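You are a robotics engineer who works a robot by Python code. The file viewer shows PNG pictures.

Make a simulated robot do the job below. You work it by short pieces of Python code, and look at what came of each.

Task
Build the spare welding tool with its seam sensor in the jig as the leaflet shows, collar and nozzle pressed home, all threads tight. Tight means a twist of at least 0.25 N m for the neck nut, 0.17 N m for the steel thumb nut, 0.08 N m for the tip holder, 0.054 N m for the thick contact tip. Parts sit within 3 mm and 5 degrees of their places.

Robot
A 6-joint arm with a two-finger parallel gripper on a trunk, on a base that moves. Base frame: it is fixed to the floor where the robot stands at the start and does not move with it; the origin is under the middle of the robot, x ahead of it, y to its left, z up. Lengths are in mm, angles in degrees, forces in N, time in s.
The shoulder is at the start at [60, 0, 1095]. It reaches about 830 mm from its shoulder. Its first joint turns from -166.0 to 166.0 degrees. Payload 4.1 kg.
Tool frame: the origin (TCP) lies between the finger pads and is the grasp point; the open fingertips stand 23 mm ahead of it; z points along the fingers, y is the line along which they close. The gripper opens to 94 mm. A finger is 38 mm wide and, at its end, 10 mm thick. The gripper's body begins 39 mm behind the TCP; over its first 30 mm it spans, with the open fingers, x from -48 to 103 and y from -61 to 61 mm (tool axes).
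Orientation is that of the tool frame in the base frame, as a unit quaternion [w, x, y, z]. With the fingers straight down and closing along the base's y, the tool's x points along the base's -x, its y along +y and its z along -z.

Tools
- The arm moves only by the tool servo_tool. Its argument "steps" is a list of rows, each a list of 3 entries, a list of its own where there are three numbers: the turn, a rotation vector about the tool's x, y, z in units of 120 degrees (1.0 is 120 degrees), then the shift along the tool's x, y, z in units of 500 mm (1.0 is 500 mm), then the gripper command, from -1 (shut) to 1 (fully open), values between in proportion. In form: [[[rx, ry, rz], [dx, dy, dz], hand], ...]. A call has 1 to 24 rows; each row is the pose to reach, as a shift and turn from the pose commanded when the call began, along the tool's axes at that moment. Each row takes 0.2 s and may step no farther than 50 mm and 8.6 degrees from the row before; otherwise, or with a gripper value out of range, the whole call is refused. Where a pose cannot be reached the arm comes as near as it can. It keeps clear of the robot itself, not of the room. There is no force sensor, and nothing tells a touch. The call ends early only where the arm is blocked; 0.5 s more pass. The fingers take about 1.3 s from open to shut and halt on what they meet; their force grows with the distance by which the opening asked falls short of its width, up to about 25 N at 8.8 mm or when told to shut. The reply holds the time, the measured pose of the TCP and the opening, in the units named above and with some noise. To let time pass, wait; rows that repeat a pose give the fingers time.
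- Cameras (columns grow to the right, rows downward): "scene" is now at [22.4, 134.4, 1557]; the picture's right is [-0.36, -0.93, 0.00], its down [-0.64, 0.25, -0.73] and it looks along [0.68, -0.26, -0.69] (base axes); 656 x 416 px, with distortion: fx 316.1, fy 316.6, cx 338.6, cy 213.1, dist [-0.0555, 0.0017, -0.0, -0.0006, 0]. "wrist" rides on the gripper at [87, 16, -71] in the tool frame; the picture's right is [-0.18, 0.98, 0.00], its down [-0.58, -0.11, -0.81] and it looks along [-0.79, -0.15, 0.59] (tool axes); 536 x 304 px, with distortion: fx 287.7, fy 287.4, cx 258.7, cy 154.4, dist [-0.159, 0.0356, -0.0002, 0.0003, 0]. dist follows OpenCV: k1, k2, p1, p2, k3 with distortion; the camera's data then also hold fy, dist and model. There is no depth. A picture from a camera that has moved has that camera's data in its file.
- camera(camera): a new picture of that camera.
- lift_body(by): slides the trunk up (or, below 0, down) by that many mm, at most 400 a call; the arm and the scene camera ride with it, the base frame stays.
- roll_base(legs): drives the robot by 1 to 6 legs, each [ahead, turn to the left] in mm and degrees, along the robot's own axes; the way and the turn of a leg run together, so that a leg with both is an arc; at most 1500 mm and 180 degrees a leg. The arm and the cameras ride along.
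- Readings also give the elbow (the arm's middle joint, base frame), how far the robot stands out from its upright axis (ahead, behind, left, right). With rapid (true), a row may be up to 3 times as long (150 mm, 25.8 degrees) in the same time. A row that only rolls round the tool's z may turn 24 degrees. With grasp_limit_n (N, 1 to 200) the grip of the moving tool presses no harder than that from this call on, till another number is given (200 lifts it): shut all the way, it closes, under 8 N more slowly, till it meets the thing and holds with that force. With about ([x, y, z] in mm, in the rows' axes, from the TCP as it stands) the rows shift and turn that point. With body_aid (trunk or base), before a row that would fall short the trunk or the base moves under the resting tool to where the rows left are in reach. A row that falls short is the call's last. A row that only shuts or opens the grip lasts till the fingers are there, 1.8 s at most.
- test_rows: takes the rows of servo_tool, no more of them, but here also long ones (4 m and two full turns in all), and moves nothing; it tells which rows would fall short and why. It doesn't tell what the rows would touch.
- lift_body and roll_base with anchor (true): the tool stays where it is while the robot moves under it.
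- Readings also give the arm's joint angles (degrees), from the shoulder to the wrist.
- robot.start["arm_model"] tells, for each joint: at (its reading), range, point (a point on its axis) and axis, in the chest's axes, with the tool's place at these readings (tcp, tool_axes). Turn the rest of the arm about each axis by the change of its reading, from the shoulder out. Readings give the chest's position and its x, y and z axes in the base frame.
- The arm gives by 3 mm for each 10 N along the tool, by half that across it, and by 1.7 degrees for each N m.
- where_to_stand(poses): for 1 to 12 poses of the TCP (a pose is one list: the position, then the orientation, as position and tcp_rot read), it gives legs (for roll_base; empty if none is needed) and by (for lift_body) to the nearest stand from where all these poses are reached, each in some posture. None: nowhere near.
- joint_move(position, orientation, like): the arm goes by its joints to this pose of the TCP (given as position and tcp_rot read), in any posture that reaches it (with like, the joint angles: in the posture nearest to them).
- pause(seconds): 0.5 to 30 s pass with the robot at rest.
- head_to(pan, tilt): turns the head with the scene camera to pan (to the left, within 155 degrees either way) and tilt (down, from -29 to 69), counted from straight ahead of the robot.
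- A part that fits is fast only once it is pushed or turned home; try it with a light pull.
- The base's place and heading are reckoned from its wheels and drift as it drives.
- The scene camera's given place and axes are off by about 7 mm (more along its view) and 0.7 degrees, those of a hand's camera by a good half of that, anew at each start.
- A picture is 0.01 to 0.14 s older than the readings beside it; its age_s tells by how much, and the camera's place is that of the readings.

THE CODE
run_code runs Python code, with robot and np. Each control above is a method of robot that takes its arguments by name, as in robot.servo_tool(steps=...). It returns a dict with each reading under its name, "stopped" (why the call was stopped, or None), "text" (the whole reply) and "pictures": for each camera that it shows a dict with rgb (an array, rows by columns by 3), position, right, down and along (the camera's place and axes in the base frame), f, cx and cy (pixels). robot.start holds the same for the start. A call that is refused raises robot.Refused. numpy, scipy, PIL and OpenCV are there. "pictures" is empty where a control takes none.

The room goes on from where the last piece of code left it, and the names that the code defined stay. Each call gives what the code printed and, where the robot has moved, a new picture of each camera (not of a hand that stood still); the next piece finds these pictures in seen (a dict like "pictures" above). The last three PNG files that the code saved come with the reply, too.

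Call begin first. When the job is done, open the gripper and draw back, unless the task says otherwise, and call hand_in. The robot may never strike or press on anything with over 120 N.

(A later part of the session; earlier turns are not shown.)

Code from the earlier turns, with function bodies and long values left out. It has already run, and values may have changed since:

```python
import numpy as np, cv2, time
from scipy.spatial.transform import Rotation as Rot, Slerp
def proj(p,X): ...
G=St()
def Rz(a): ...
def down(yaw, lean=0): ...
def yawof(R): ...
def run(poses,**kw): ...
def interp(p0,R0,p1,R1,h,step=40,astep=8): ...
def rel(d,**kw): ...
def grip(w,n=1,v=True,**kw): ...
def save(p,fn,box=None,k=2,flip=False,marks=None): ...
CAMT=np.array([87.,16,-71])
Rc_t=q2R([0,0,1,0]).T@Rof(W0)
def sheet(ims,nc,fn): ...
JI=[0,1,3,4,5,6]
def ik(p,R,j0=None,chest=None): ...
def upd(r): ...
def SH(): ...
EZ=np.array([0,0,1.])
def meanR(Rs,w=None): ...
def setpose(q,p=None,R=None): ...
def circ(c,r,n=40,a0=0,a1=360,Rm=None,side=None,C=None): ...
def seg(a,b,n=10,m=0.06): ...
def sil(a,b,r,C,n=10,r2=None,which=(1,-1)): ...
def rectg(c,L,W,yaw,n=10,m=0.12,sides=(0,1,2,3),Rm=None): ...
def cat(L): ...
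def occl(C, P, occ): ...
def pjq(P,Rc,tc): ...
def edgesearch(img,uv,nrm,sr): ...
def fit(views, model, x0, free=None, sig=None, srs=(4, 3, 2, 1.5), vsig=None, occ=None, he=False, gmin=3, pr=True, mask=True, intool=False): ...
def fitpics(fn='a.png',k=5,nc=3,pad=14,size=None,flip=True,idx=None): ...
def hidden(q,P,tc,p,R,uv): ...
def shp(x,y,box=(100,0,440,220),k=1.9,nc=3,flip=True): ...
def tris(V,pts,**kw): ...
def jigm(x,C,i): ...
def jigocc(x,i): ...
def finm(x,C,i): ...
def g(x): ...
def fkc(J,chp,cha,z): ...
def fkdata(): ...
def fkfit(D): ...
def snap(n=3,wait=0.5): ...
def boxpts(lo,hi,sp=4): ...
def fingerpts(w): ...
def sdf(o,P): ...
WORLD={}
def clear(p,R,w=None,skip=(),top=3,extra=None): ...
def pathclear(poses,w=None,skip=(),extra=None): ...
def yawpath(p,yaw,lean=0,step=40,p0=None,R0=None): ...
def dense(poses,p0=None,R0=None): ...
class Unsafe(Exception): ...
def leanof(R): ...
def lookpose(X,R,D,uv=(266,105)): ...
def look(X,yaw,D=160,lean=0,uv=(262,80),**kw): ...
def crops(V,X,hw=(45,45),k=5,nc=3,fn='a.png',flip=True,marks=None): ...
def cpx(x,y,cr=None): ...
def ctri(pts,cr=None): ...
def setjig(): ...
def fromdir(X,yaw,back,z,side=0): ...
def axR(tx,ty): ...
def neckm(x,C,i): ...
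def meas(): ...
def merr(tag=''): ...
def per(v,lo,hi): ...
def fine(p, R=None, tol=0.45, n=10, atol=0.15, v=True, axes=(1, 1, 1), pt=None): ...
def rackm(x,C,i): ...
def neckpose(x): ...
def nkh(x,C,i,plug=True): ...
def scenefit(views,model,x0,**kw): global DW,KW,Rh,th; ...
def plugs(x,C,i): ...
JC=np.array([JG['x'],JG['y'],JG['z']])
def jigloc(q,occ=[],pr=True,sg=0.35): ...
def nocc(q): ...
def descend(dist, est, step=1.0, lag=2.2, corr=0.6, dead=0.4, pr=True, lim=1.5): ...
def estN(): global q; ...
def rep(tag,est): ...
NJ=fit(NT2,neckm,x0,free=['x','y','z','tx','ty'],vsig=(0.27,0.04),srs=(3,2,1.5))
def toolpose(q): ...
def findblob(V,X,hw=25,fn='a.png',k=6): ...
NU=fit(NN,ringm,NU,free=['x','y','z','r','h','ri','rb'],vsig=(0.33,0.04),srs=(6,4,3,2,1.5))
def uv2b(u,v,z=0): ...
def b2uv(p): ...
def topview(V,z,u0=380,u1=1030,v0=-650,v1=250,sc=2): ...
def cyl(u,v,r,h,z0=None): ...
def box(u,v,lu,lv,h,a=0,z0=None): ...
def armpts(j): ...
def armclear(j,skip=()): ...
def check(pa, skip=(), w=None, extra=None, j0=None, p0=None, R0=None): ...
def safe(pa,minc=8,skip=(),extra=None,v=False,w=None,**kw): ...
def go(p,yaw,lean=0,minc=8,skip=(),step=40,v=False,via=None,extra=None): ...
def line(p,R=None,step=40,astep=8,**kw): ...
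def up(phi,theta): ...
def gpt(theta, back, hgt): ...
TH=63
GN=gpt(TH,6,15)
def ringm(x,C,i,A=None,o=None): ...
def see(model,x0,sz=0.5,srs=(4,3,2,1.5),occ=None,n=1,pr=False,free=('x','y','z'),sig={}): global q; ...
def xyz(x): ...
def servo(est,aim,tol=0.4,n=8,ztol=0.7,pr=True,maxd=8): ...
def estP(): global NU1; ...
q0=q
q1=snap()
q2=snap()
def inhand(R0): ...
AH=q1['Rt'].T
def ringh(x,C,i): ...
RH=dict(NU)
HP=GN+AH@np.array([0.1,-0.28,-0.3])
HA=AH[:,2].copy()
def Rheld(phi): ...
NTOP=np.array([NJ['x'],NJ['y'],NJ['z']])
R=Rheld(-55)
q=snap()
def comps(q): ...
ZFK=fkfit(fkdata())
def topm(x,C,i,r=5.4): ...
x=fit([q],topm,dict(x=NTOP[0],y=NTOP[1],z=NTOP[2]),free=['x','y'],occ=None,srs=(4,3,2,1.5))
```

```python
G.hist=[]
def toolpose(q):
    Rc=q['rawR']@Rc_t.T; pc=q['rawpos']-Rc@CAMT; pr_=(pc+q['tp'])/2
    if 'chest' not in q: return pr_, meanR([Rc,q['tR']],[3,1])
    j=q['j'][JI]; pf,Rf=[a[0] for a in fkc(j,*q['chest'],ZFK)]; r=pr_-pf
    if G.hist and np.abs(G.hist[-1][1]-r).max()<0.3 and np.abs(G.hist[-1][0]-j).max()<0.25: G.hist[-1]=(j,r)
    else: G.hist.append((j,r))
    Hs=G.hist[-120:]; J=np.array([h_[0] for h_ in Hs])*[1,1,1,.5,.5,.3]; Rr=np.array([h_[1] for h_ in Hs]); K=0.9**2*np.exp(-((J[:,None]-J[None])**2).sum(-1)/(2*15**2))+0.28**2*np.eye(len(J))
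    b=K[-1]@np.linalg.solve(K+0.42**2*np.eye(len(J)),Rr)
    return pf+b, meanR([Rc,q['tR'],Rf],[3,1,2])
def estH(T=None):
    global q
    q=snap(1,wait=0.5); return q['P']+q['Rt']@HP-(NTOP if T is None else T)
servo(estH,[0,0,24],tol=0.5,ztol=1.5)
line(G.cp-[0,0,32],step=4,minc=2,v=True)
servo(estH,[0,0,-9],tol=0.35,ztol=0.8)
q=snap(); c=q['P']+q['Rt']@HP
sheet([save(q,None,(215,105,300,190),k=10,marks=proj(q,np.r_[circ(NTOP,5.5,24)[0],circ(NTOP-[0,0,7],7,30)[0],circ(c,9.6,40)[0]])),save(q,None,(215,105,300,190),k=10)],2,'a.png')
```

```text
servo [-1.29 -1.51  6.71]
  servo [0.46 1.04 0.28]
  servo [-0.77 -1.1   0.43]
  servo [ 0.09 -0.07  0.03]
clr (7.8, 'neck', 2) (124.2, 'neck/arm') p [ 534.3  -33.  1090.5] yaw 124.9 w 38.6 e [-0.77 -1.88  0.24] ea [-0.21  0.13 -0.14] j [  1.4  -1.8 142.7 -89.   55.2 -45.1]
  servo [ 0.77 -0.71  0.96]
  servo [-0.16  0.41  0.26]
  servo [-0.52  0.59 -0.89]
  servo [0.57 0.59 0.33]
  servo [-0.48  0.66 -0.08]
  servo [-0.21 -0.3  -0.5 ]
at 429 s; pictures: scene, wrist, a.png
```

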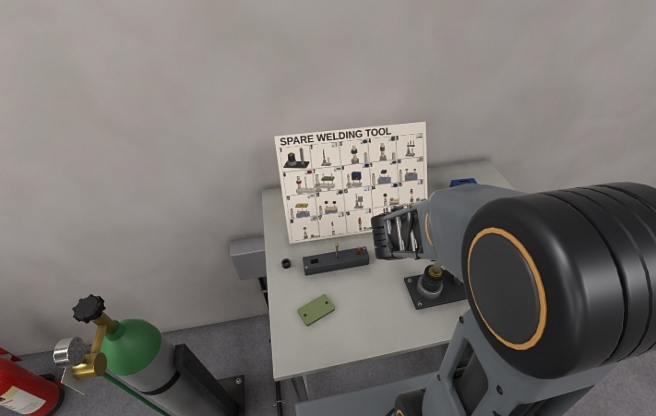

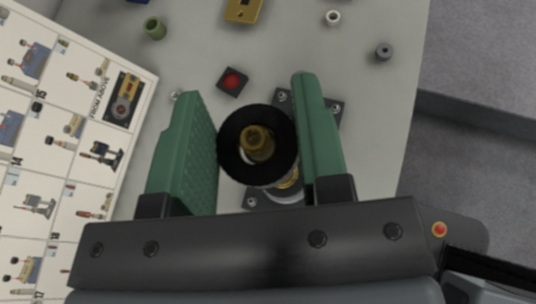

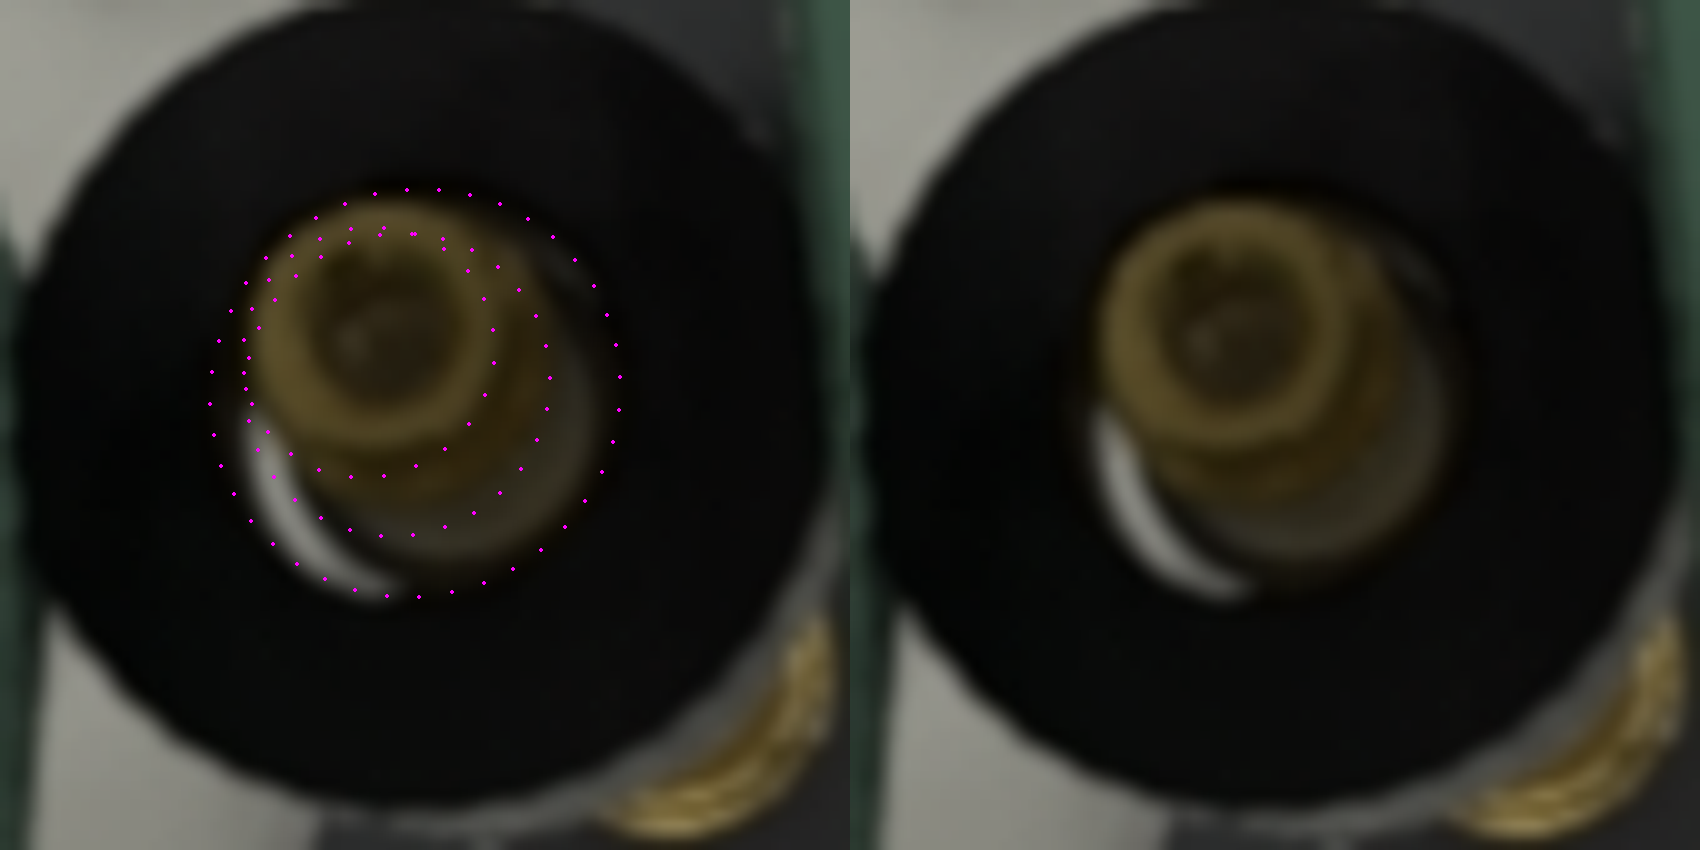

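```python
def topm(x,C,i):
    o=xyz(x); return cat([circ(o,x['ro'],30,side=(70,290),C=C),circ(o-[0,0,.5],x['ri'],24)])
TM=dict(x=NTOP[0]+.6,y=NTOP[1]-1.1,z=NTOP[2],ro=5.4,ri=3.5)
TM=fit([q],topm,TM,free=['x','y','ro','ri'],srs=(2.5,2,1.5),gmin=1.5); fitpics(k=12)
def estT():
    global q,TM
    q=snap(2,wait=0.5); TM=fit([q],topm,TM,free=['x','y'],srs=(3,2,1.5),gmin=1.5,pr=False); return q['P']+q['Rt']@HP-xyz(TM)
servo(estT,[0,0,-10.5],tol=0.35,ztol=1); print(xyz(TM)-NTOP)
ok=descend(12,estT,step=1.5,lag=2.2)
save(q,'b.png',(215,95,300,190),k=8)
```

```text
x=537.13(0.08) y=-38.55(0.06) ro=5.45(0.07) ri=3.69(0.07) | n 54 med 0.15
  servo [-0.52  0.94  1.01]
  servo [ 0.45 -0.02 -0.01]
  servo [-0.59 -1.06 -0.02]
  servo [0.38 0.05 1.18]
  servo [ 0.36  0.05 -0.55]
  servo [-0.65 -0.38 -0.85]
  servo [0.77 0.69 0.74]
  servo [-0.12 -0.41  0.04]
  servo [-0.11 -0.4   0.04]
[-0.07 -1.38  0.  ]
  e [ -0.25  -0.38 -11.76] lag 0.20 cmd [ 0.    0.25 -1.5 ] w 38.5
  e [ -0.66   0.06 -14.13] lag -0.68 cmd [ 0.    0.25 -3.  ] w 38.5
  e [  0.04  -0.19 -15.63] lag -0.68 cmd [ 0.4   0.25 -4.5 ] w 38.5
  e [ -0.04  -0.09 -16.74] lag -0.28 cmd [ 0.4   0.25 -6.  ] w 38.5
  e [ -0.1   -0.02 -18.38] lag -0.42 cmd [ 0.4   0.25 -7.5 ] w 38.5
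  e [ -0.27   0.04 -19.58] lag -0.12 cmd [ 0.4   0.25 -9.  ] w 38.5
  e [ -0.13  -0.01 -21.11] lag -0.15 cmd [  0.4    0.25 -10.5 ] w 38.5
  e [ -0.1    0.8  -23.25] lag -0.79 cmd [  0.4    0.25 -12.  ] w 38.5
at 446 s; pictures: scene, wrist, a.png, b.png
```

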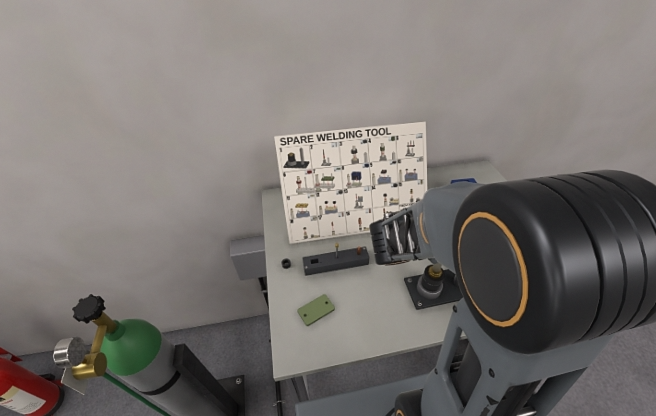

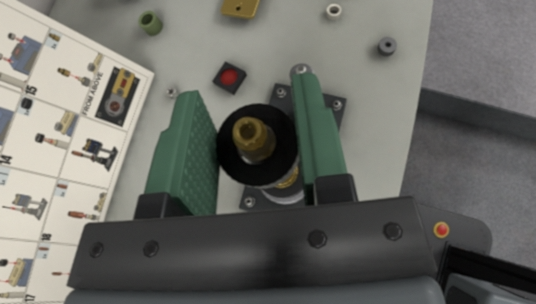

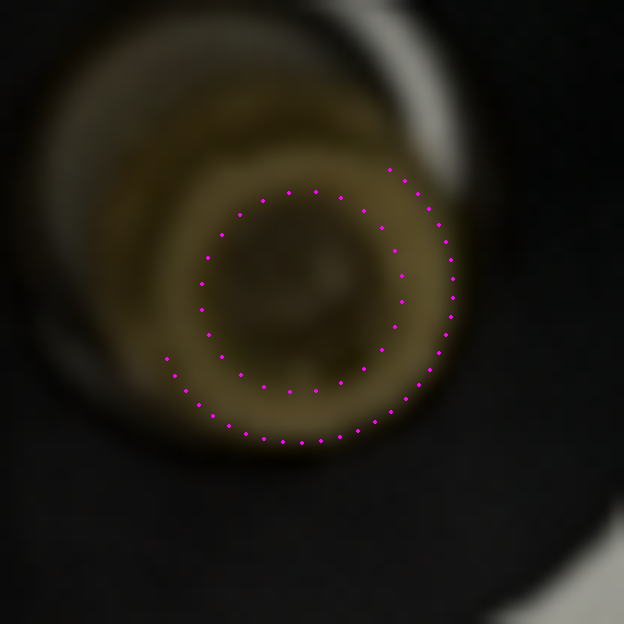

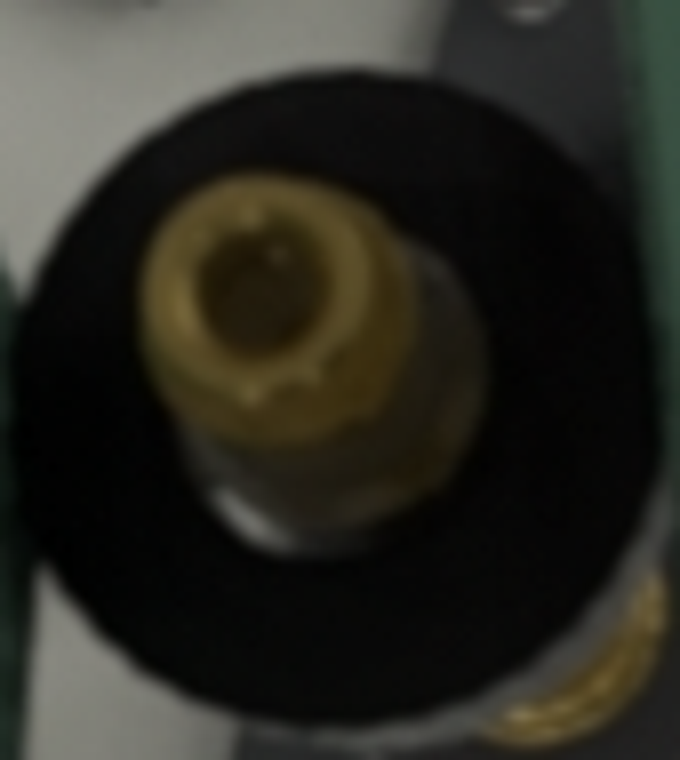

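```python
AX=(NTOP+JC)/2+[0,-0.4,0]; AX[2]=0
def estA():
    global q
    q=snap(1,wait=0); return q['P']+q['Rt']@HP-AX
print(check(interp(G.cp,G.cR,G.cp-[0,0,112],G.cR,G.hand),skip=('body','brass')))
ok=descend(98,estA,step=4,lag=3,lim=2.5)
if ok: ok=descend(13,estA,step=1,lag=2.5)
q=snap(); save(q,'a.png',k=2.5)
```

```text
((8.3, 'neck', 0), (102.8, 'neck/arm'), array([   1.53,   23.97,  143.57, -106.87,   58.65,  -13.31]), np.float64(2.5), np.float64(5.0))
  e [  -0.17    0.41 1058.33] lag -0.30 cmd [ 0.    0.   -3.92] w 38.5
  e [   0.83   -0.02 1054.52] lag -0.19 cmd [ 0.   -0.25 -7.84] w 38.5
  e [   0.46    0.2  1052.14] lag 1.35 cmd [ -0.5   -0.25 -11.76] w 38.5
  e [  -0.5     0.28 1047.67] lag 0.80 cmd [ -0.77  -0.25 -15.68] w 38.5
  e [  -0.42   -0.56 1042.92] lag -0.03 cmd [ -0.47  -0.25 -19.6 ] w 38.5
  e [   0.63    0.11 1038.94] lag -0.09 cmd [ -0.22   0.09 -23.52] w 38.5
  e [  -0.6     0.27 1036.05] lag 0.94 cmd [ -0.6    0.09 -27.44] w 38.5
  e [  -0.38    1.41 1032.08] lag 0.89 cmd [ -0.24   0.09 -31.36] w 38.5
  e [   0.2    -0.14 1027.67] lag 0.40 cmd [ -0.24  -0.75 -35.28] w 38.5
  e [   0.05   -0.81 1024.56] lag 1.21 cmd [ -0.24  -0.75 -39.2 ] w 38.5
  e [  -0.35   -0.5  1020.85] lag 1.42 cmd [ -0.24  -0.27 -43.12] w 38.5
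  e [  -0.48    0.91 1016.41] lag 0.90 cmd [ -0.24   0.03 -47.04] w 38.5
  e [   0.     -0.51 1011.84] lag 0.25 cmd [  0.05  -0.51 -50.96] w 38.5
  e [   0.55   -0.08 1007.61] lag -0.06 cmd [  0.05  -0.21 -54.88] w 38.5
  e [   0.19    0.59 1003.57] lag -0.18 cmd [ -0.28  -0.21 -58.8 ] w 38.5
  e [   0.33    0.35 1000.66] lag 0.83 cmd [ -0.28  -0.56 -62.72] w 38.5
  e [  0.48   0.27 996.19] lag 0.28 cmd [ -0.28  -0.56 -66.64] w 38.5
  e [  0.53   0.37 991.69] lag -0.31 cmd [ -0.57  -0.56 -70.56] w 38.5
  e [  0.45   0.48 988.34] lag 0.27 cmd [ -0.89  -0.56 -74.48] w 38.5
  e [ -0.72   0.27 983.96] lag -0.19 cmd [ -1.16  -0.84 -78.4 ] w 38.5
  e [  0.69  -0.78 979.44] lag -0.79 cmd [ -0.73  -0.84 -82.32] w 38.5
  e [ -0.46   0.17 976.76] lag 0.45 cmd [ -1.14  -0.38 -86.24] w 38.5
  e [ -0.19   0.59 973.23] lag 0.84 cmd [ -0.86  -0.38 -90.16] w 38.5
  e [ -0.82  -0.08 969.13] lag 0.66 cmd [ -0.86  -0.73 -94.08] w 38.5
  e [ -1.11   0.48 965.47] lag 0.92 cmd [ -0.37  -0.73 -98.  ] w 38.5
  e [ -0.17  -0.69 964.48] lag 0.00 cmd [ 0.66 -0.29 -1.  ] w 38.5
  e [  0.24  -0.57 961.96] lag -1.51 cmd [ 0.66  0.13 -2.  ] w 38.5
  e [  0.39  -0.4  961.61] lag -0.86 cmd [ 0.66  0.47 -3.  ] w 38.5
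  e [  1.13  -0.26 961.13] lag -0.34 cmd [ 0.66  0.47 -4.  ] w 38.5
  e [  0.29  -0.01 960.3 ] lag -0.17 cmd [-0.02  0.47 -5.  ] w 38.5
  e [ -0.23  -0.68 958.44] lag -1.03 cmd [-0.02  0.47 -6.  ] w 38.5
  e [  0.68   0.44 957.89] lag -0.59 cmd [-0.02  0.88 -7.  ] w 38.5
  e [ -0.4    0.   956.16] lag -1.31 cmd [-0.43  0.62 -8.  ] w 38.5
  e [ -0.41   0.33 955.67] lag -0.80 cmd [-0.43  0.62 -9.  ] w 38.8
  e [ -0.4    0.33 955.73] lag 0.26 cmd [ -0.18   0.62 -10.  ] w 38.6
  e [  0.18   0.37 955.87] lag 1.40 cmd [ -0.18   0.62 -11.  ] w 38.1
  e [ -0.12   0.43 955.9 ] lag 2.43 cmd [ -0.18   0.62 -12.  ] w 38.1
  e [  0.89   0.11 955.14] lag 2.67 cmd [ -0.18   0.36 -13.  ] w 38.3
  lagging: stop
at 467 s; pictures: scene, wrist, a.png
```

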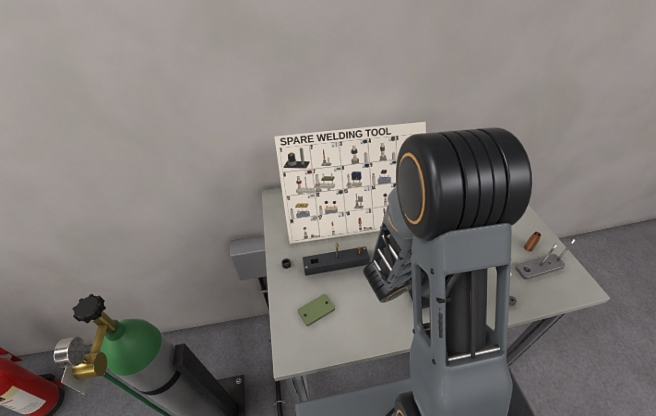

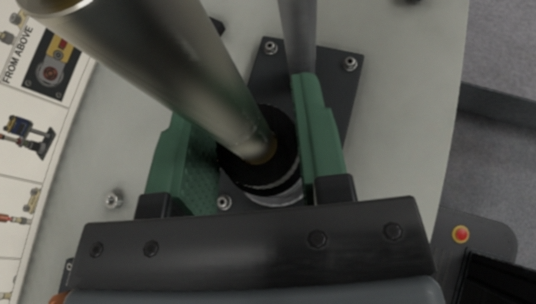

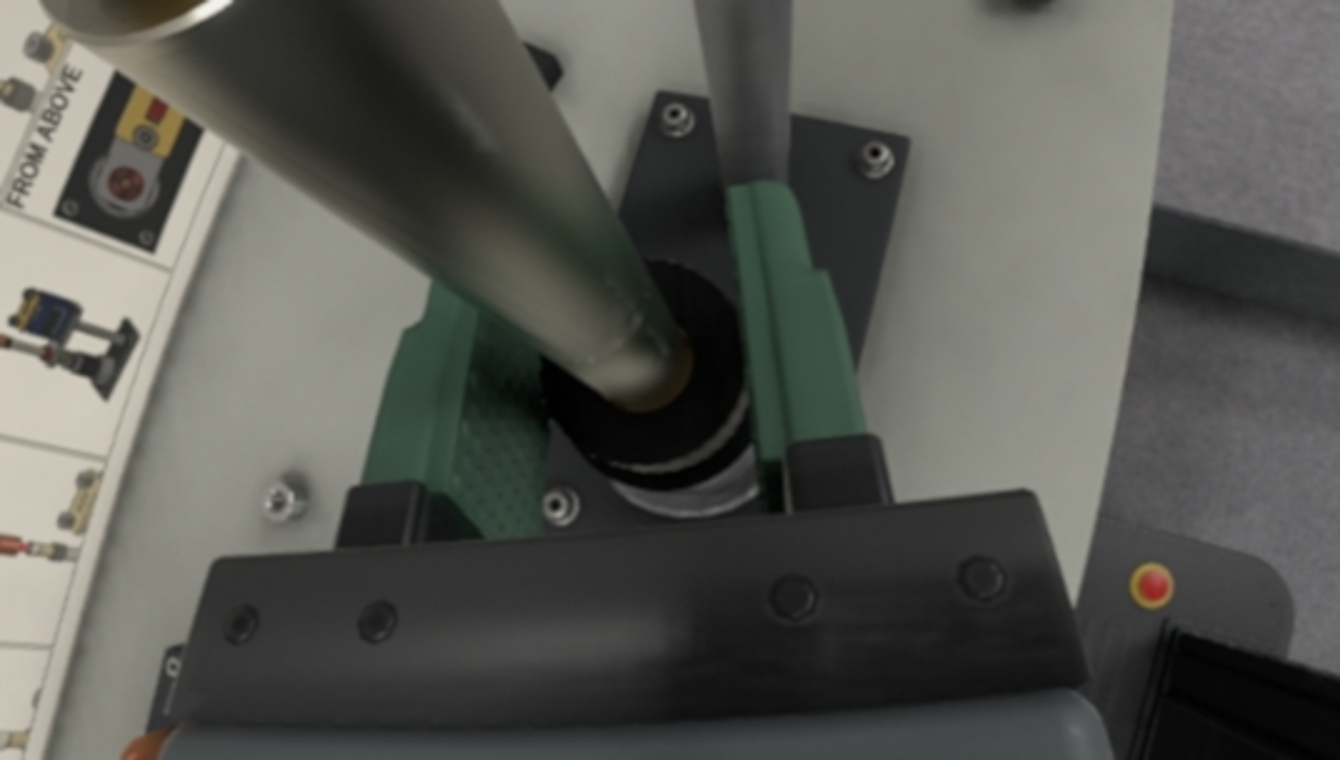

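```python
def twistpath(da,dz=0,astep=5,pt=None,dxy=(0,0),p0=None,R0=None):
    pt=HP if pt is None else pt; p0=G.cp if p0 is None else p0; R0=G.cR if R0 is None else R0
    c=p0+R0@pt; n=max(1,int(np.ceil(abs(da)/astep))); d=np.array([dxy[0],dxy[1],dz])
    return [(c+d*k/n-Rz(da*k/n)@R0@pt,Rz(da*k/n)@R0,G.hand) for k in range(1,n+1)]
def anglag(): return Rot.from_matrix(q['Rt']@G.cR.T).as_rotvec(degrees=True)
print(check(twistpath(-95,-2),skip=('body','brass')))
rel([0,0,1],v=False); e=estA()
for k in range(9):
    run(twistpath(-10,0,dxy=-e[:2]*0.5*(np.abs(e[:2])>.5))); e=estA(); print('phi %.0f'%((yawof(G.cR))%360-180),e,'cmdz %.2f'%(G.cp+G.cR@HP)[2],anglag(),G.w)
q=snap(); save(q,'a.png',k=2.5)
```

```text
((8.7, 'neck', 0), (55.7, 'neck/arm'), array([ 12.99,  47.3 ,  93.22, -26.63,  98.06, -18.59]), np.float64(5.7), np.float64(7.0))
phi -65 [ -0.14  -0.33 955.3 ] cmdz 953.82 [-0.17 -0.2  -0.08] 38.3
phi -75 [  0.4   -0.45 955.41] cmdz 953.82 [ 0.02 -0.08  0.2 ] 38.2
phi -85 [  0.06  -0.42 955.06] cmdz 953.82 [-0.08 -0.2   0.24] 38.2
phi -95 [ -0.74   0.13 954.97] cmdz 953.82 [-0.01 -0.04  0.  ] 38.2
phi -105 [  0.33   0.25 954.66] cmdz 953.82 [-0.08 -0.    0.16] 38.2
phi -115 [  0.21  -0.19 954.9 ] cmdz 953.82 [-0.08 -0.04 -0.13] 38.2
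phi -125 [  0.33   0.06 954.35] cmdz 953.82 [-0.14 -0.07 -0.07] 38.2
phi -135 [  0.52   0.32 954.22] cmdz 953.82 [-0.14 -0.    0.14] 38.2
phi -145 [  0.54   0.26 954.37] cmdz 953.82 [-0.1  -0.05  0.38] 38.2
at 474 s; pictures: scene, wrist, a.png
```

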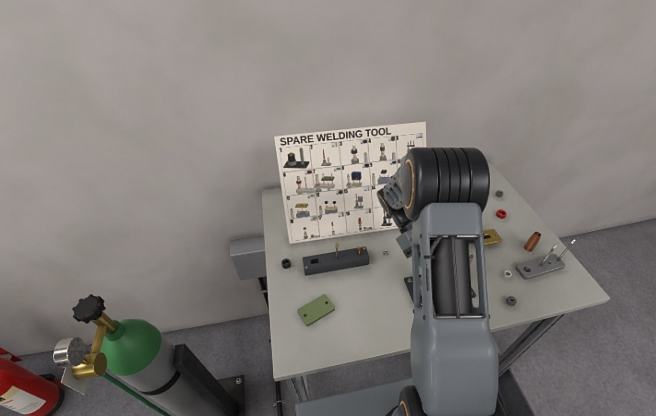

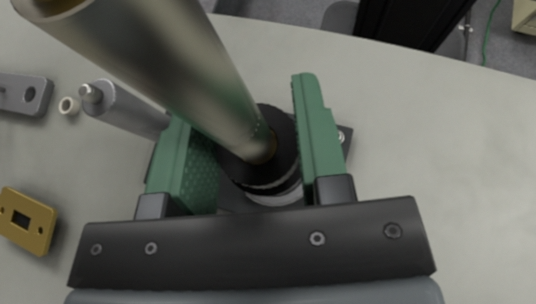

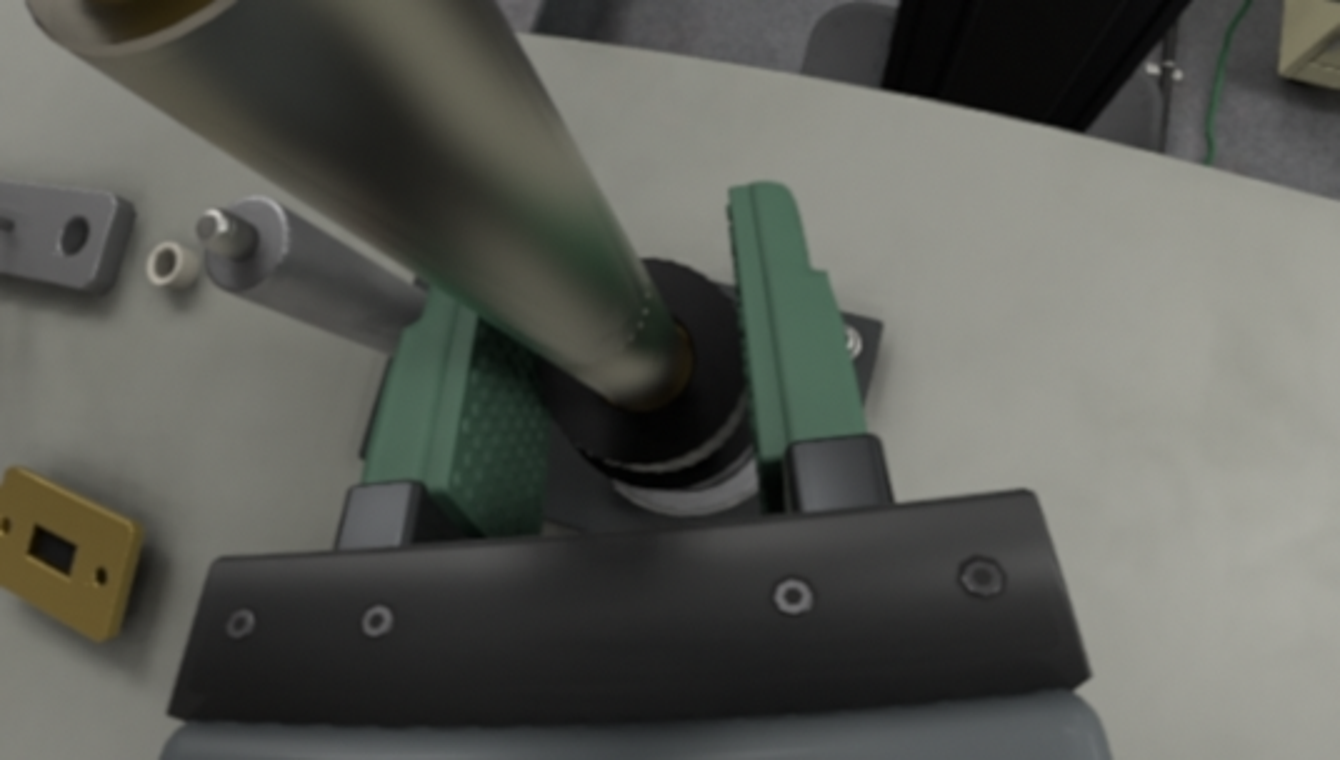

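```python
def st(tag):
    e=estA(); print(tag,'phi %.0f'%((yawof(G.cR))%360-180),e,'cmdz %.2f'%(G.cp+G.cR@HP)[2],anglag(),G.w); return e
rel([0,0,3.5],v=False); st('pull'); rel([0,0,-3],v=False); e=st('back')
def stroke(ztop,da=90,wopen=50,inc=15,lagmax=1.0,press=1.0):
    grip(wopen,v=False); safe(twistpath(da,0,8),minc=2,skip=('body','brass','nnut'))
    servo(estA,[0,0,ztop],tol=0.5,ztol=0.6,pr=False,n=4); grip(44,v=False); grip(0,v=False); e=st('grip'); rel([0,0,-press],v=False)
    for k in range(int(da/inc)):
        run(twistpath(-inc,-0.12,dxy=-e[:2]*0.5*(np.abs(e[:2])>.5))); e=st('   ')
        if anglag()[2]>lagmax: print('resists'); break
    return e
e=stroke(954.3)
```

```text
pull phi -145 [  0.47  -0.24 954.96] cmdz 957.32 [-0.03 -0.14 -0.1 ] 38.2
back phi -145 [  0.29  -0.39 954.6 ] cmdz 954.32 [-0.07 -0.16 -0.09] 38.2
grip phi -55 [  0.01  -0.19 954.07] cmdz 955.43 [-0.04  0.22 -0.17] 38.3
    phi -70 [ -0.99   0.3  955.13] cmdz 954.31 [-0.18  0.16 -0.09] 38.2
    phi -85 [ -0.45   0.33 955.1 ] cmdz 954.19 [-0.13  0.23  0.12] 38.2
    phi -100 [ -0.15  -0.25 955.18] cmdz 954.07 [-0.03  0.26 -0.06] 38.2
    phi -115 [ -0.02   0.36 954.29] cmdz 953.95 [-0.15  0.21  0.21] 38.3
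    phi -130 [ -0.01   0.54 954.34] cmdz 953.83 [-0.09  0.15  0.2 ] 38.2
    phi -145 [  0.09   0.03 953.84] cmdz 953.71 [-0.03  0.32  0.05] 38.2
at 488 s; pictures: scene, wrist
```

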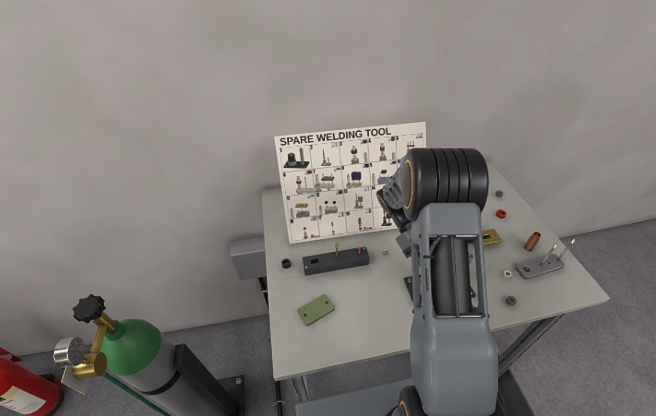

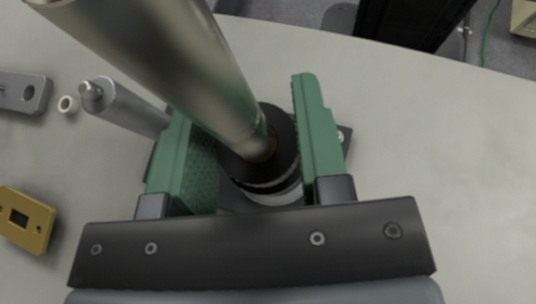

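```python
for zt in (953.8,953.2,952.6):
    e=stroke(zt)
    if anglag()[2]>1.0: break
q=snap(); save(q,'a.png',(180,70,340,230),k=6)
```

```text
grip phi -55 [ -0.22  -0.54 953.84] cmdz 956.79 [0.08 0.09 0.01] 38.0
    phi -70 [ -0.35  -0.06 954.92] cmdz 955.67 [ 0.02  0.15 -0.04] 38.0
    phi -85 [ -0.12   0.01 955.01] cmdz 955.55 [ 0.15  0.08 -0.05] 38.0
    phi -100 [  0.08   0.51 955.54] cmdz 955.43 [ 0.21 -0.02  0.13] 38.0
    phi -115 [  0.71   0.48 955.59] cmdz 955.31 [ 0.18 -0.22 -0.01] 38.0
    phi -130 [  0.8    0.18 955.07] cmdz 955.19 [ 0.16 -0.12 -0.36] 38.0
    phi -145 [  0.93   0.32 954.61] cmdz 955.07 [ 0.03 -0.21  0.05] 38.0
grip phi -55 [  0.52   1.26 953.08] cmdz 954.46 [ 0.14  0.06 -0.08] 38.4
    phi -70 [ -0.11   1.66 953.34] cmdz 953.34 [0.15 0.01 0.47] 38.4
    phi -85 [  0.03   1.66 953.09] cmdz 953.22 [ 0.33 -0.14  0.22] 38.4
    phi -100 [  0.43   1.61 953.3 ] cmdz 953.10 [ 0.39 -0.14  0.23] 38.4
    phi -115 [  0.77   1.48 952.63] cmdz 952.98 [ 0.52 -0.25 -0.07] 38.4
    phi -130 [  0.98   1.1  952.54] cmdz 952.86 [ 0.47 -0.35  0.18] 38.4
    phi -145 [  1.41   1.07 952.47] cmdz 952.74 [ 0.45 -0.4  -0.06] 38.4
grip phi -55 [  0.04   0.16 952.79] cmdz 953.27 [-0.    0.22 -0.33] 38.5
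    phi -70 [  0.07   0.58 953.16] cmdz 952.15 [ 0.02  0.09 -0.14] 38.4
    phi -85 [ -0.51   0.63 952.88] cmdz 952.03 [-0.07  0.16  0.23] 38.4
    phi -100 [ -0.74   0.68 953.19] cmdz 951.91 [-0.05  0.15 -0.05] 38.4
    phi -115 [  0.27   0.32 952.8 ] cmdz 951.79 [-0.06  0.25  0.06] 38.4
    phi -130 [ -0.01  -0.01 952.45] cmdz 951.67 [-0.02  0.34  0.31] 38.4
    phi -145 [  0.23   0.12 951.81] cmdz 951.55 [0.04 0.34 0.06] 38.4
at 525 s; pictures: scene, wrist, a.png
```

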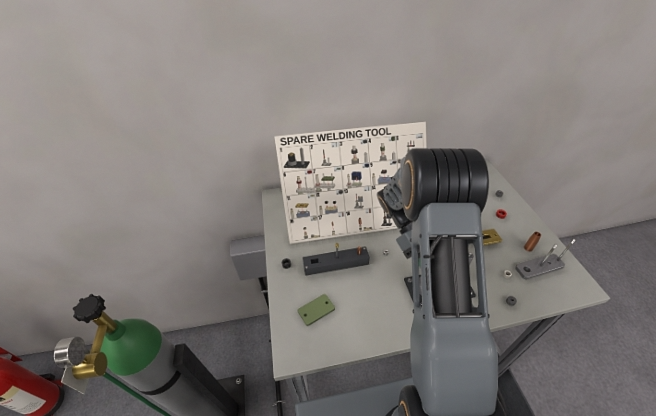

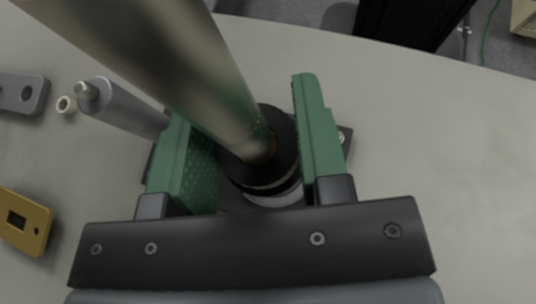

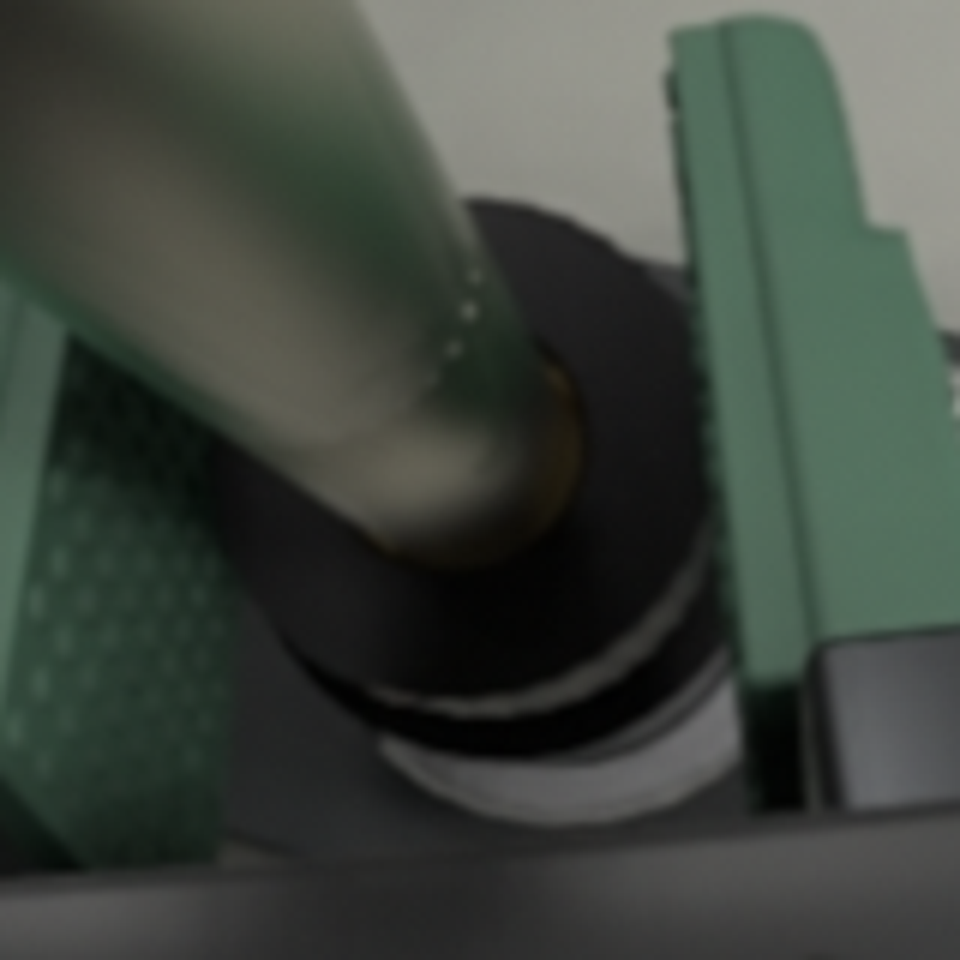

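```python
grip(56,v=False); safe(twistpath(70,2,8),minc=2,skip=('body','brass'))
WORLD['nnut']=('c',JC[0],JC[1],20,932,954)
d=Rz(-75)[:,0]; line(G.cp-70*d+[0,0,20],step=20,minc=3,v=True); line(G.cp+[0,0,120],v=True)
go(uv2b(520,10,1120),105,0,v=True); go(uv2b(500,0,1100),-60,0,v=True)
T2=55
def gdn(theta,back,hgt):
    t=np.radians(theta); return np.array([19,0,22.6])+hgt*np.array([-np.sin(t),0,-np.cos(t)])+back*np.array([np.cos(t),0,-np.sin(t)])
HP=gdn(T2,3,15); print(HP)
for phi in [60,40,20,0,-20,-60,-100,-130,-150,-170]:
    R=down(phi,T2); p=AX+[0,0,952]-R@HP; sols=[ik(p,R,np.array(j0,float)) for j0 in [(20,20,110,90,60,-90),(20,20,110,-90,60,90)]]
    print(phi,clear(p,R,52,skip=('body','brass','nnut'),top=3),[(j.round(0),armclear(j)) for j,e in sols if e<1][:1])
```

```text
clr (6.0, 'nnut', 0) (119.2, 'neck/arm') p [518.6  31.7 986.3] yaw 105.1 w 56.2 e [-1.13 -3.38  0.25] ea [0.16 0.2  0.09] j [-12.7  24.4 132.6 -69.1  69.1 -24.3]
clr (43.9, 'neck', 0) (144.8, 'liner/arm') p [ 518.8   30.8 1106. ] yaw 105.1 w 56.2 e [-0.93 -4.28 -0.05] ea [0.38 0.23 0.09] j [-12.3   5.1 130.4 -63.3  77.5 -45. ]
clr (53.9, 'neck', 0) (202.1, 'neck/arm') p [ 503.5  128.2 1119.8] yaw 105.2 w 56.2 e [ 0.04 -2.3  -0.2 ] ea [0.16 0.02 0.21] j [ -1.8  -4.4 120.    0.1  64.4 -90.2]
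clr (109.8, 'neck', 29) (191.4, 'neck/arm') p [ 485.6  114.9 1098.8] yaw -60.3 w 56.2 e [-0.73 -1.23 -1.2 ] ea [-0.1   0.06 -0.26] j [ -0.3  -6.9 126.2  -0.2  60.7  73.9]
[ 8.43  0.   11.54]
60 [(-5.8, 'post'), (-2.7, 'pin'), (13.1, 'neck')] [(array([  50.,   27.,  128.,   68.,   62., -152.]), (80.3, 'pin/arm'))]
40 [(5.4, 'post'), (7.8, 'pin'), (13.2, 'neck')] [(array([  50.,   22.,  139.,   89.,   53., -156.]), (88.5, 'neck/arm'))]
20 [(13.3, 'neck'), (25.0, 'post'), (27.2, 'pin')] [(array([  45.,   17.,  148.,  118.,   47., -164.]), (88.6, 'neck/arm'))]
0 [(13.3, 'neck'), (24.4, 'post'), (30.2, 'pin')] [(array([  35.,   14.,  154.,  154.,   44., -174.]), (88.6, 'neck/arm'))]
-20 [(13.3, 'neck'), (22.1, 'post'), (28.1, 'pin')] [(array([  21.,   14.,  154., -166.,   44.,  177.]), (88.6, 'neck/arm'))]
-60 [(13.3, 'neck'), (38.0, 'post'), (44.0, 'pin')] [(array([  3.,  20., 141.,  83., -51., -22.]), (88.6, 'neck/arm'))]
-100 [(13.1, 'neck'), (34.5, 'post'), (40.5, 'pin')] [(array([  3.,  31., 121., 124., -68., -29.]), (83.8, 'neck/arm'))]
-130 [(13.0, 'neck'), (22.1, 'post'), (28.1, 'pin')] [(array([  9.,  38., 106., 144., -83., -25.]), (68.4, 'neck/arm'))]
-150 [(12.9, 'neck'), (24.4, 'post'), (30.2, 'pin')] [(array([  14.,  131.,  -72., -253.,  206., -450.]), (-61.5, 'table/arm'))]
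-170 [(12.9, 'neck'), (25.3, 'post'), (29.9, 'pin')] [(array([  19.,  128.,  -66.,  -60.,  165., -249.]), (-49.7, 'table/arm'))]
at 538 s; pictures: scene, wrist
```

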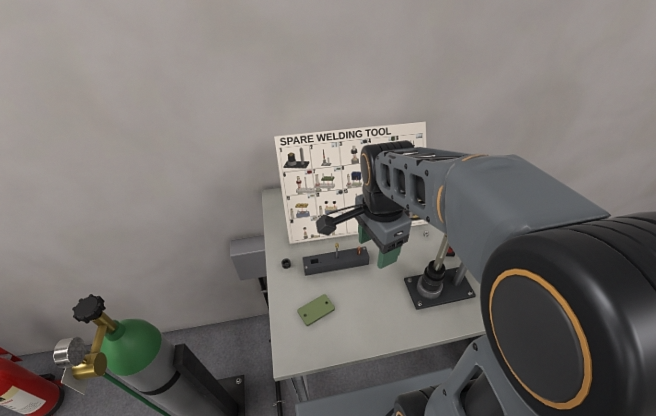

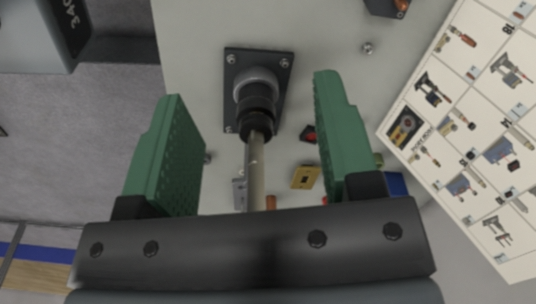

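```python
R=down(-70,T2); p=AX+[0,0,953]-R@HP; d=Rz(-70)[:,0]
go(p-70*d+[0,0,70],-70,T2,v=True); line(p-70*d,R,v=True); line(p-20*d,R,step=15,minc=4,v=True)
q=snap(); ims=[save(q,None,(170,50,350,200),k=5,flip=True,marks=proj(q,np.r_[circ(JC*[1,1,0]+[0,0,930.9],23.5,20,side=(-90,90),C=q['position'])[0],circ(JC*[1,1,0]+[0,0,953],20,20,side=(-90,90),C=q['position'])[0]])),save(q,None,(170,50,350,200),k=5,flip=True)]; sheet(ims,2,'a.png')
```

```text
clr (43.8, 'neck', 13) (164.4, 'neck/arm') p [ 510.2   29.6 1038. ] yaw -70.2 w 56.2 e [-1.32 -2.32  1.47] ea [ 0.13 -0.17 -0.25] j [-10.7   9.1 136.8 -65.7  63.6 141.5]
clr (36.2, 'nnut', 5) (145.6, 'liner/arm') p [510.4  30.1 967.1] yaw -70.3 w 56.2 e [-1.12 -1.82  0.57] ea [ 0.05 -0.11 -0.29] j [-11.   22.3 137.2 -72.5  58.9 156. ]
clr (8.4, 'nnut', 7) (108.5, 'neck/arm') p [528.9 -15.6 964.6] yaw -70.2 w 56.2 e [ 0.28 -0.54 -1.93] ea [ 0.22 -0.04 -0.22] j [ -1.5  22.4 137.1 -80.9  55.5 155.1]
at 542 s; pictures: scene, wrist, a.png
```

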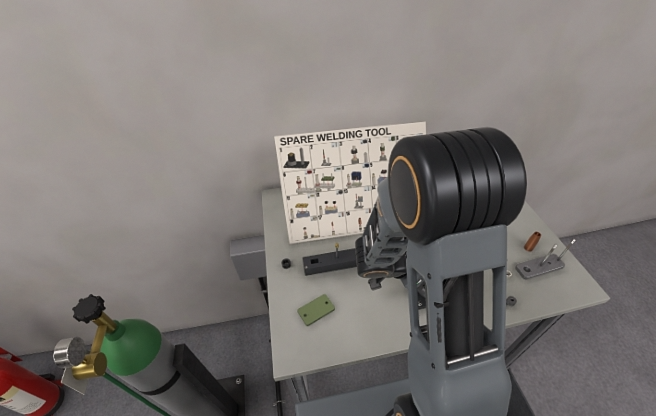

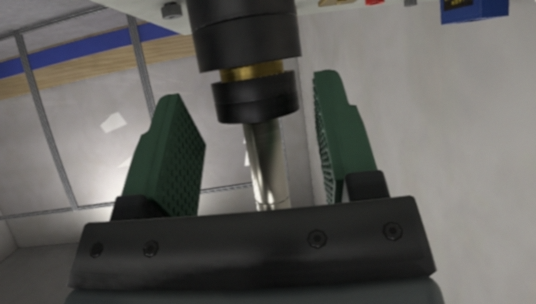

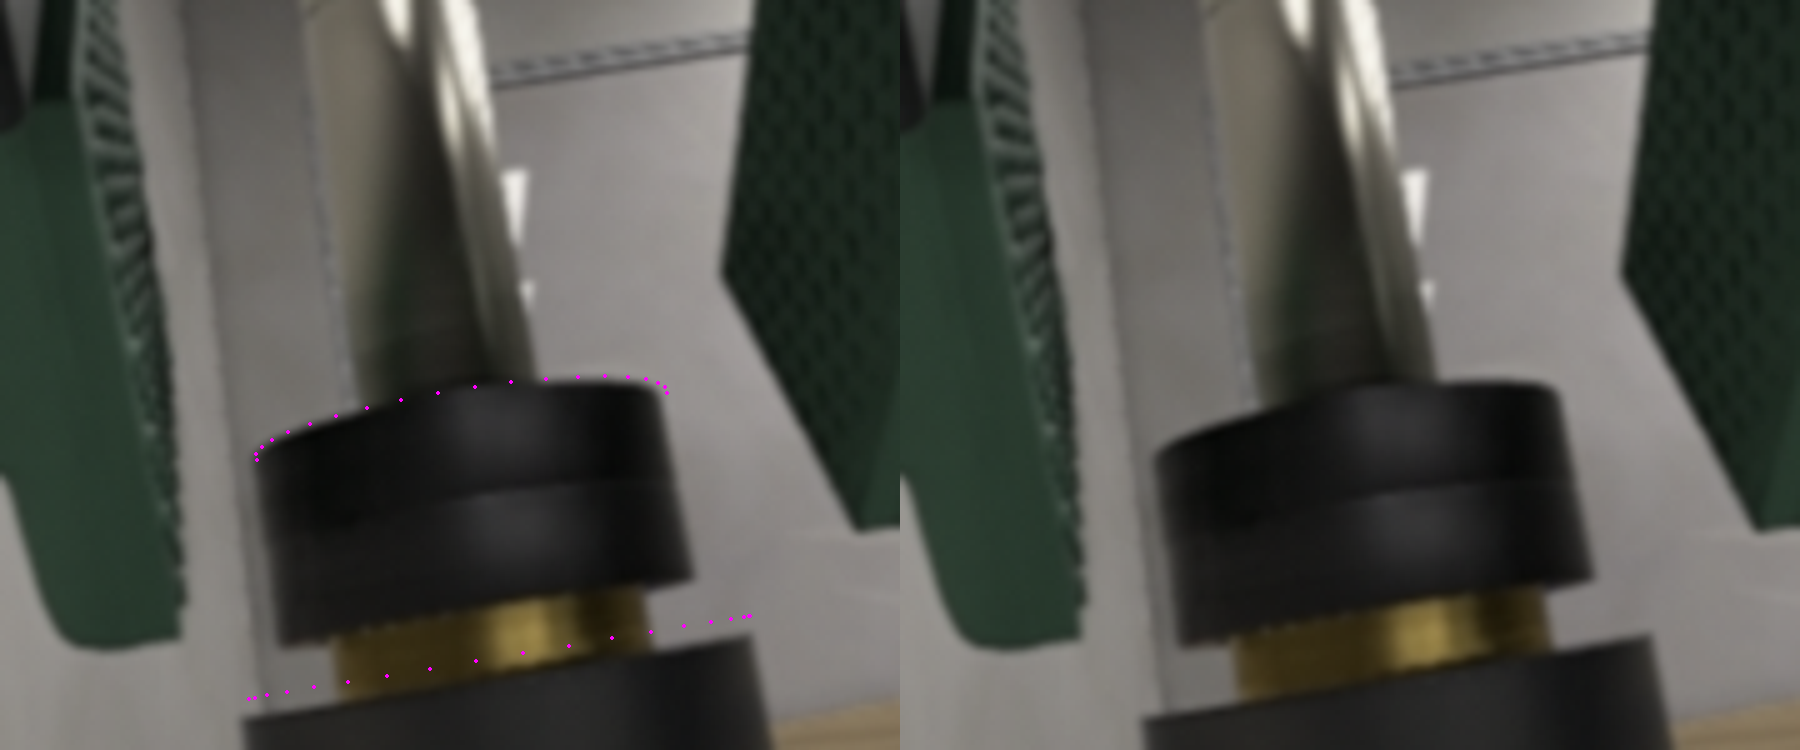

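```python
def gapm(x,C,i):
    return cat([circ([x['x'],x['y'],x['zn']],20,30,side=(-45,45),C=C),circ([x['x'],x['y'],x['zb']],23.5,30,side=(-38,38),C=C),circ([x['x'],x['y'],x['zn']+x['h']],19.7,30,side=(-65,65),C=C),sil([x['x'],x['y'],x['zb']-2],[x['x'],x['y'],x['zb']-14],23.6,C,6)])
GP_=dict(x=JC[0],y=JC[1],zn=935.3,zb=929.2,h=17.6)
def gap(n=2):
    global GP_,q
    q=snap(n); GP_=fit([q],gapm,GP_,free=['x','y','zn','zb','h'],sig=dict(x=.5,y=.5,h=.5),srs=(3,2,1.5),pr=False,gmin=2); print('GAP %.2f'%(GP_['zn']-GP_['zb']),{k:round(float(v),2) for k,v in GP_.items()}); return GP_['zn']-GP_['zb']
gap(); fitpics(k=5)
line(G.cp+20*d,step=10,minc=3); servo(estA,[0,0,953],pr=False,tol=0.5,n=4); gap()
safe(twistpath(18),minc=2,skip=('body','brass','nnut'),v=True)
print(check(twistpath(-92),skip=('body','brass','nnut')))
def stroke2(da=90,inc=15,lagmax=1.0,press=0.7):
    servo(estA,[0,0,GP_['zn']+17.6],tol=0.5,ztol=0.6,pr=False,n=4); grip(44,v=False); grip(0,v=False); e=estA(); rel([0,0,-press],v=False); L=[]; done=0
    for k in range(int(da/inc)):
        run(twistpath(-inc,-0.1,dxy=-e[:2]*0.5*(np.abs(e[:2])>.5))); e=estA(); L.append(anglag()[2]); done+=inc
        if L[-1]>lagmax: break
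    print('lags',np.array(L),e,G.w); grip(52,v=False); safe(twistpath(done,0,8),minc=2,skip=('body','brass','nnut')); return gap(),max(L)
for i in range(2): g_,l_=stroke2()
```

```text
GAP 5.50 {'x': 537.65, 'y': -37.67, 'zn': 934.92, 'zb': 929.42, 'h': 17.72}
GAP 5.34 {'x': 537.79, 'y': -37.43, 'zn': 935.61, 'zb': 930.27, 'h': 17.7}
clr (14.3, 'neck', 6) (89.7, 'neck/arm') p [533.5 -32.8 966.7] yaw -52.1 w 56.2 e [-1.26 -0.05 -0.81] ea [ 0.13  0.04 -0.12] j [   4.8   18.3  145.  -107.2   48.1  160.4]
((14.3, 'neck', 0), (60.6, 'neck/arm'), array([ 12.14,  41.16,  99.5 , -28.02,  88.95, 158.68]), np.float64(4.2), np.float64(7.0))
lags [ 0.18 -0.01  0.1  -0.05  0.04  0.04] [  0.96   0.04 952.39] 38.1
GAP 5.10 {'x': 537.07, 'y': -37.55, 'zn': 935.13, 'zb': 930.03, 'h': 17.74}
lags [0.2  0.28 0.29 0.13 0.39 0.25] [  0.98  -0.66 952.3 ] 37.8
GAP 4.71 {'x': 537.62, 'y': -37.85, 'zn': 934.48, 'zb': 929.78, 'h': 17.73}
at 572 s; pictures: scene, wrist, a.png
```

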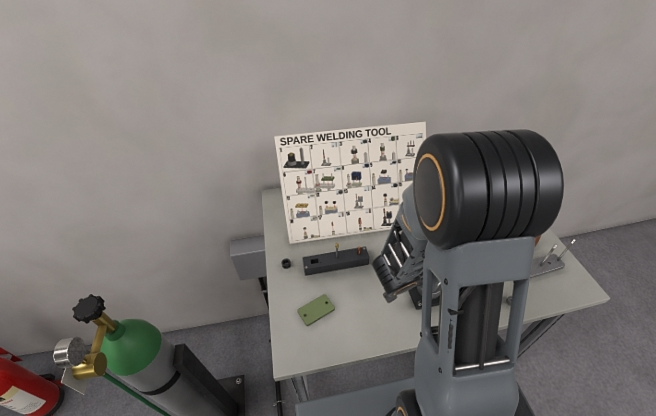

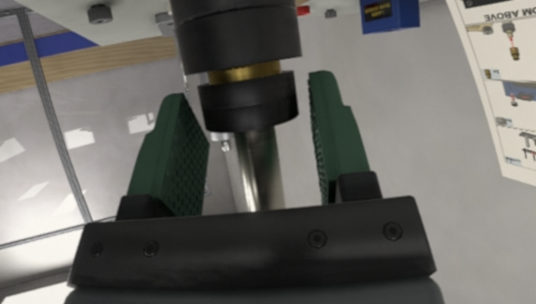

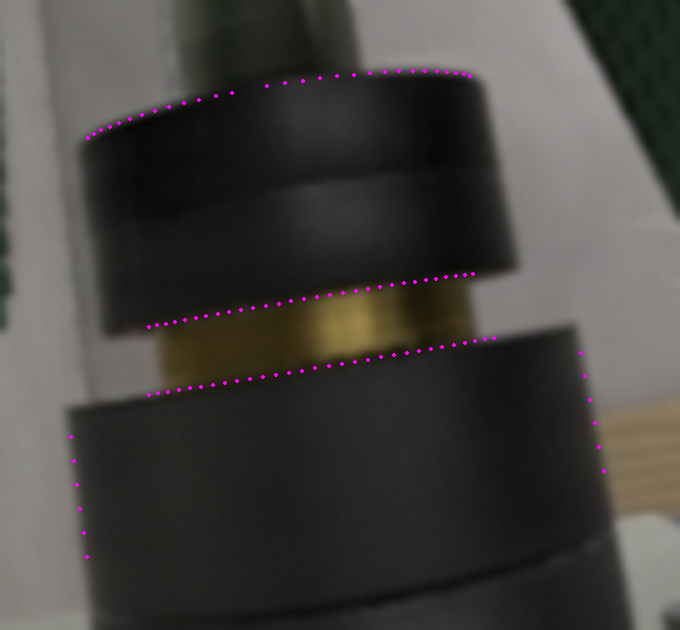

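```python
gp=g_
for i in range(6):
    g_,l_=stroke2()
    if l_>0.8 or gp-g_<0.12: break
    gp=g_
fitpics(k=5)
```

```text
lags [0.17 0.08 0.24 0.16 0.42 0.11] [  0.86   0.08 951.27] 38.1
GAP 4.35 {'x': 537.32, 'y': -37.96, 'zn': 934.63, 'zb': 930.29, 'h': 17.74}
lags [-0.01 -0.02 -0.08  0.08  0.32  0.18] [  0.84  -0.5  951.84] 38.3
GAP 3.92 {'x': 537.44, 'y': -38.31, 'zn': 934.59, 'zb': 930.67, 'h': 17.76}
lags [-0.23 -0.18 -0.18  0.12  0.12  0.19] [  0.17  -0.42 950.45] 37.9
GAP 4.14 {'x': 536.43, 'y': -38.55, 'zn': 933.75, 'zb': 929.62, 'h': 18.06}
at 612 s; pictures: scene, wrist, a.png
```

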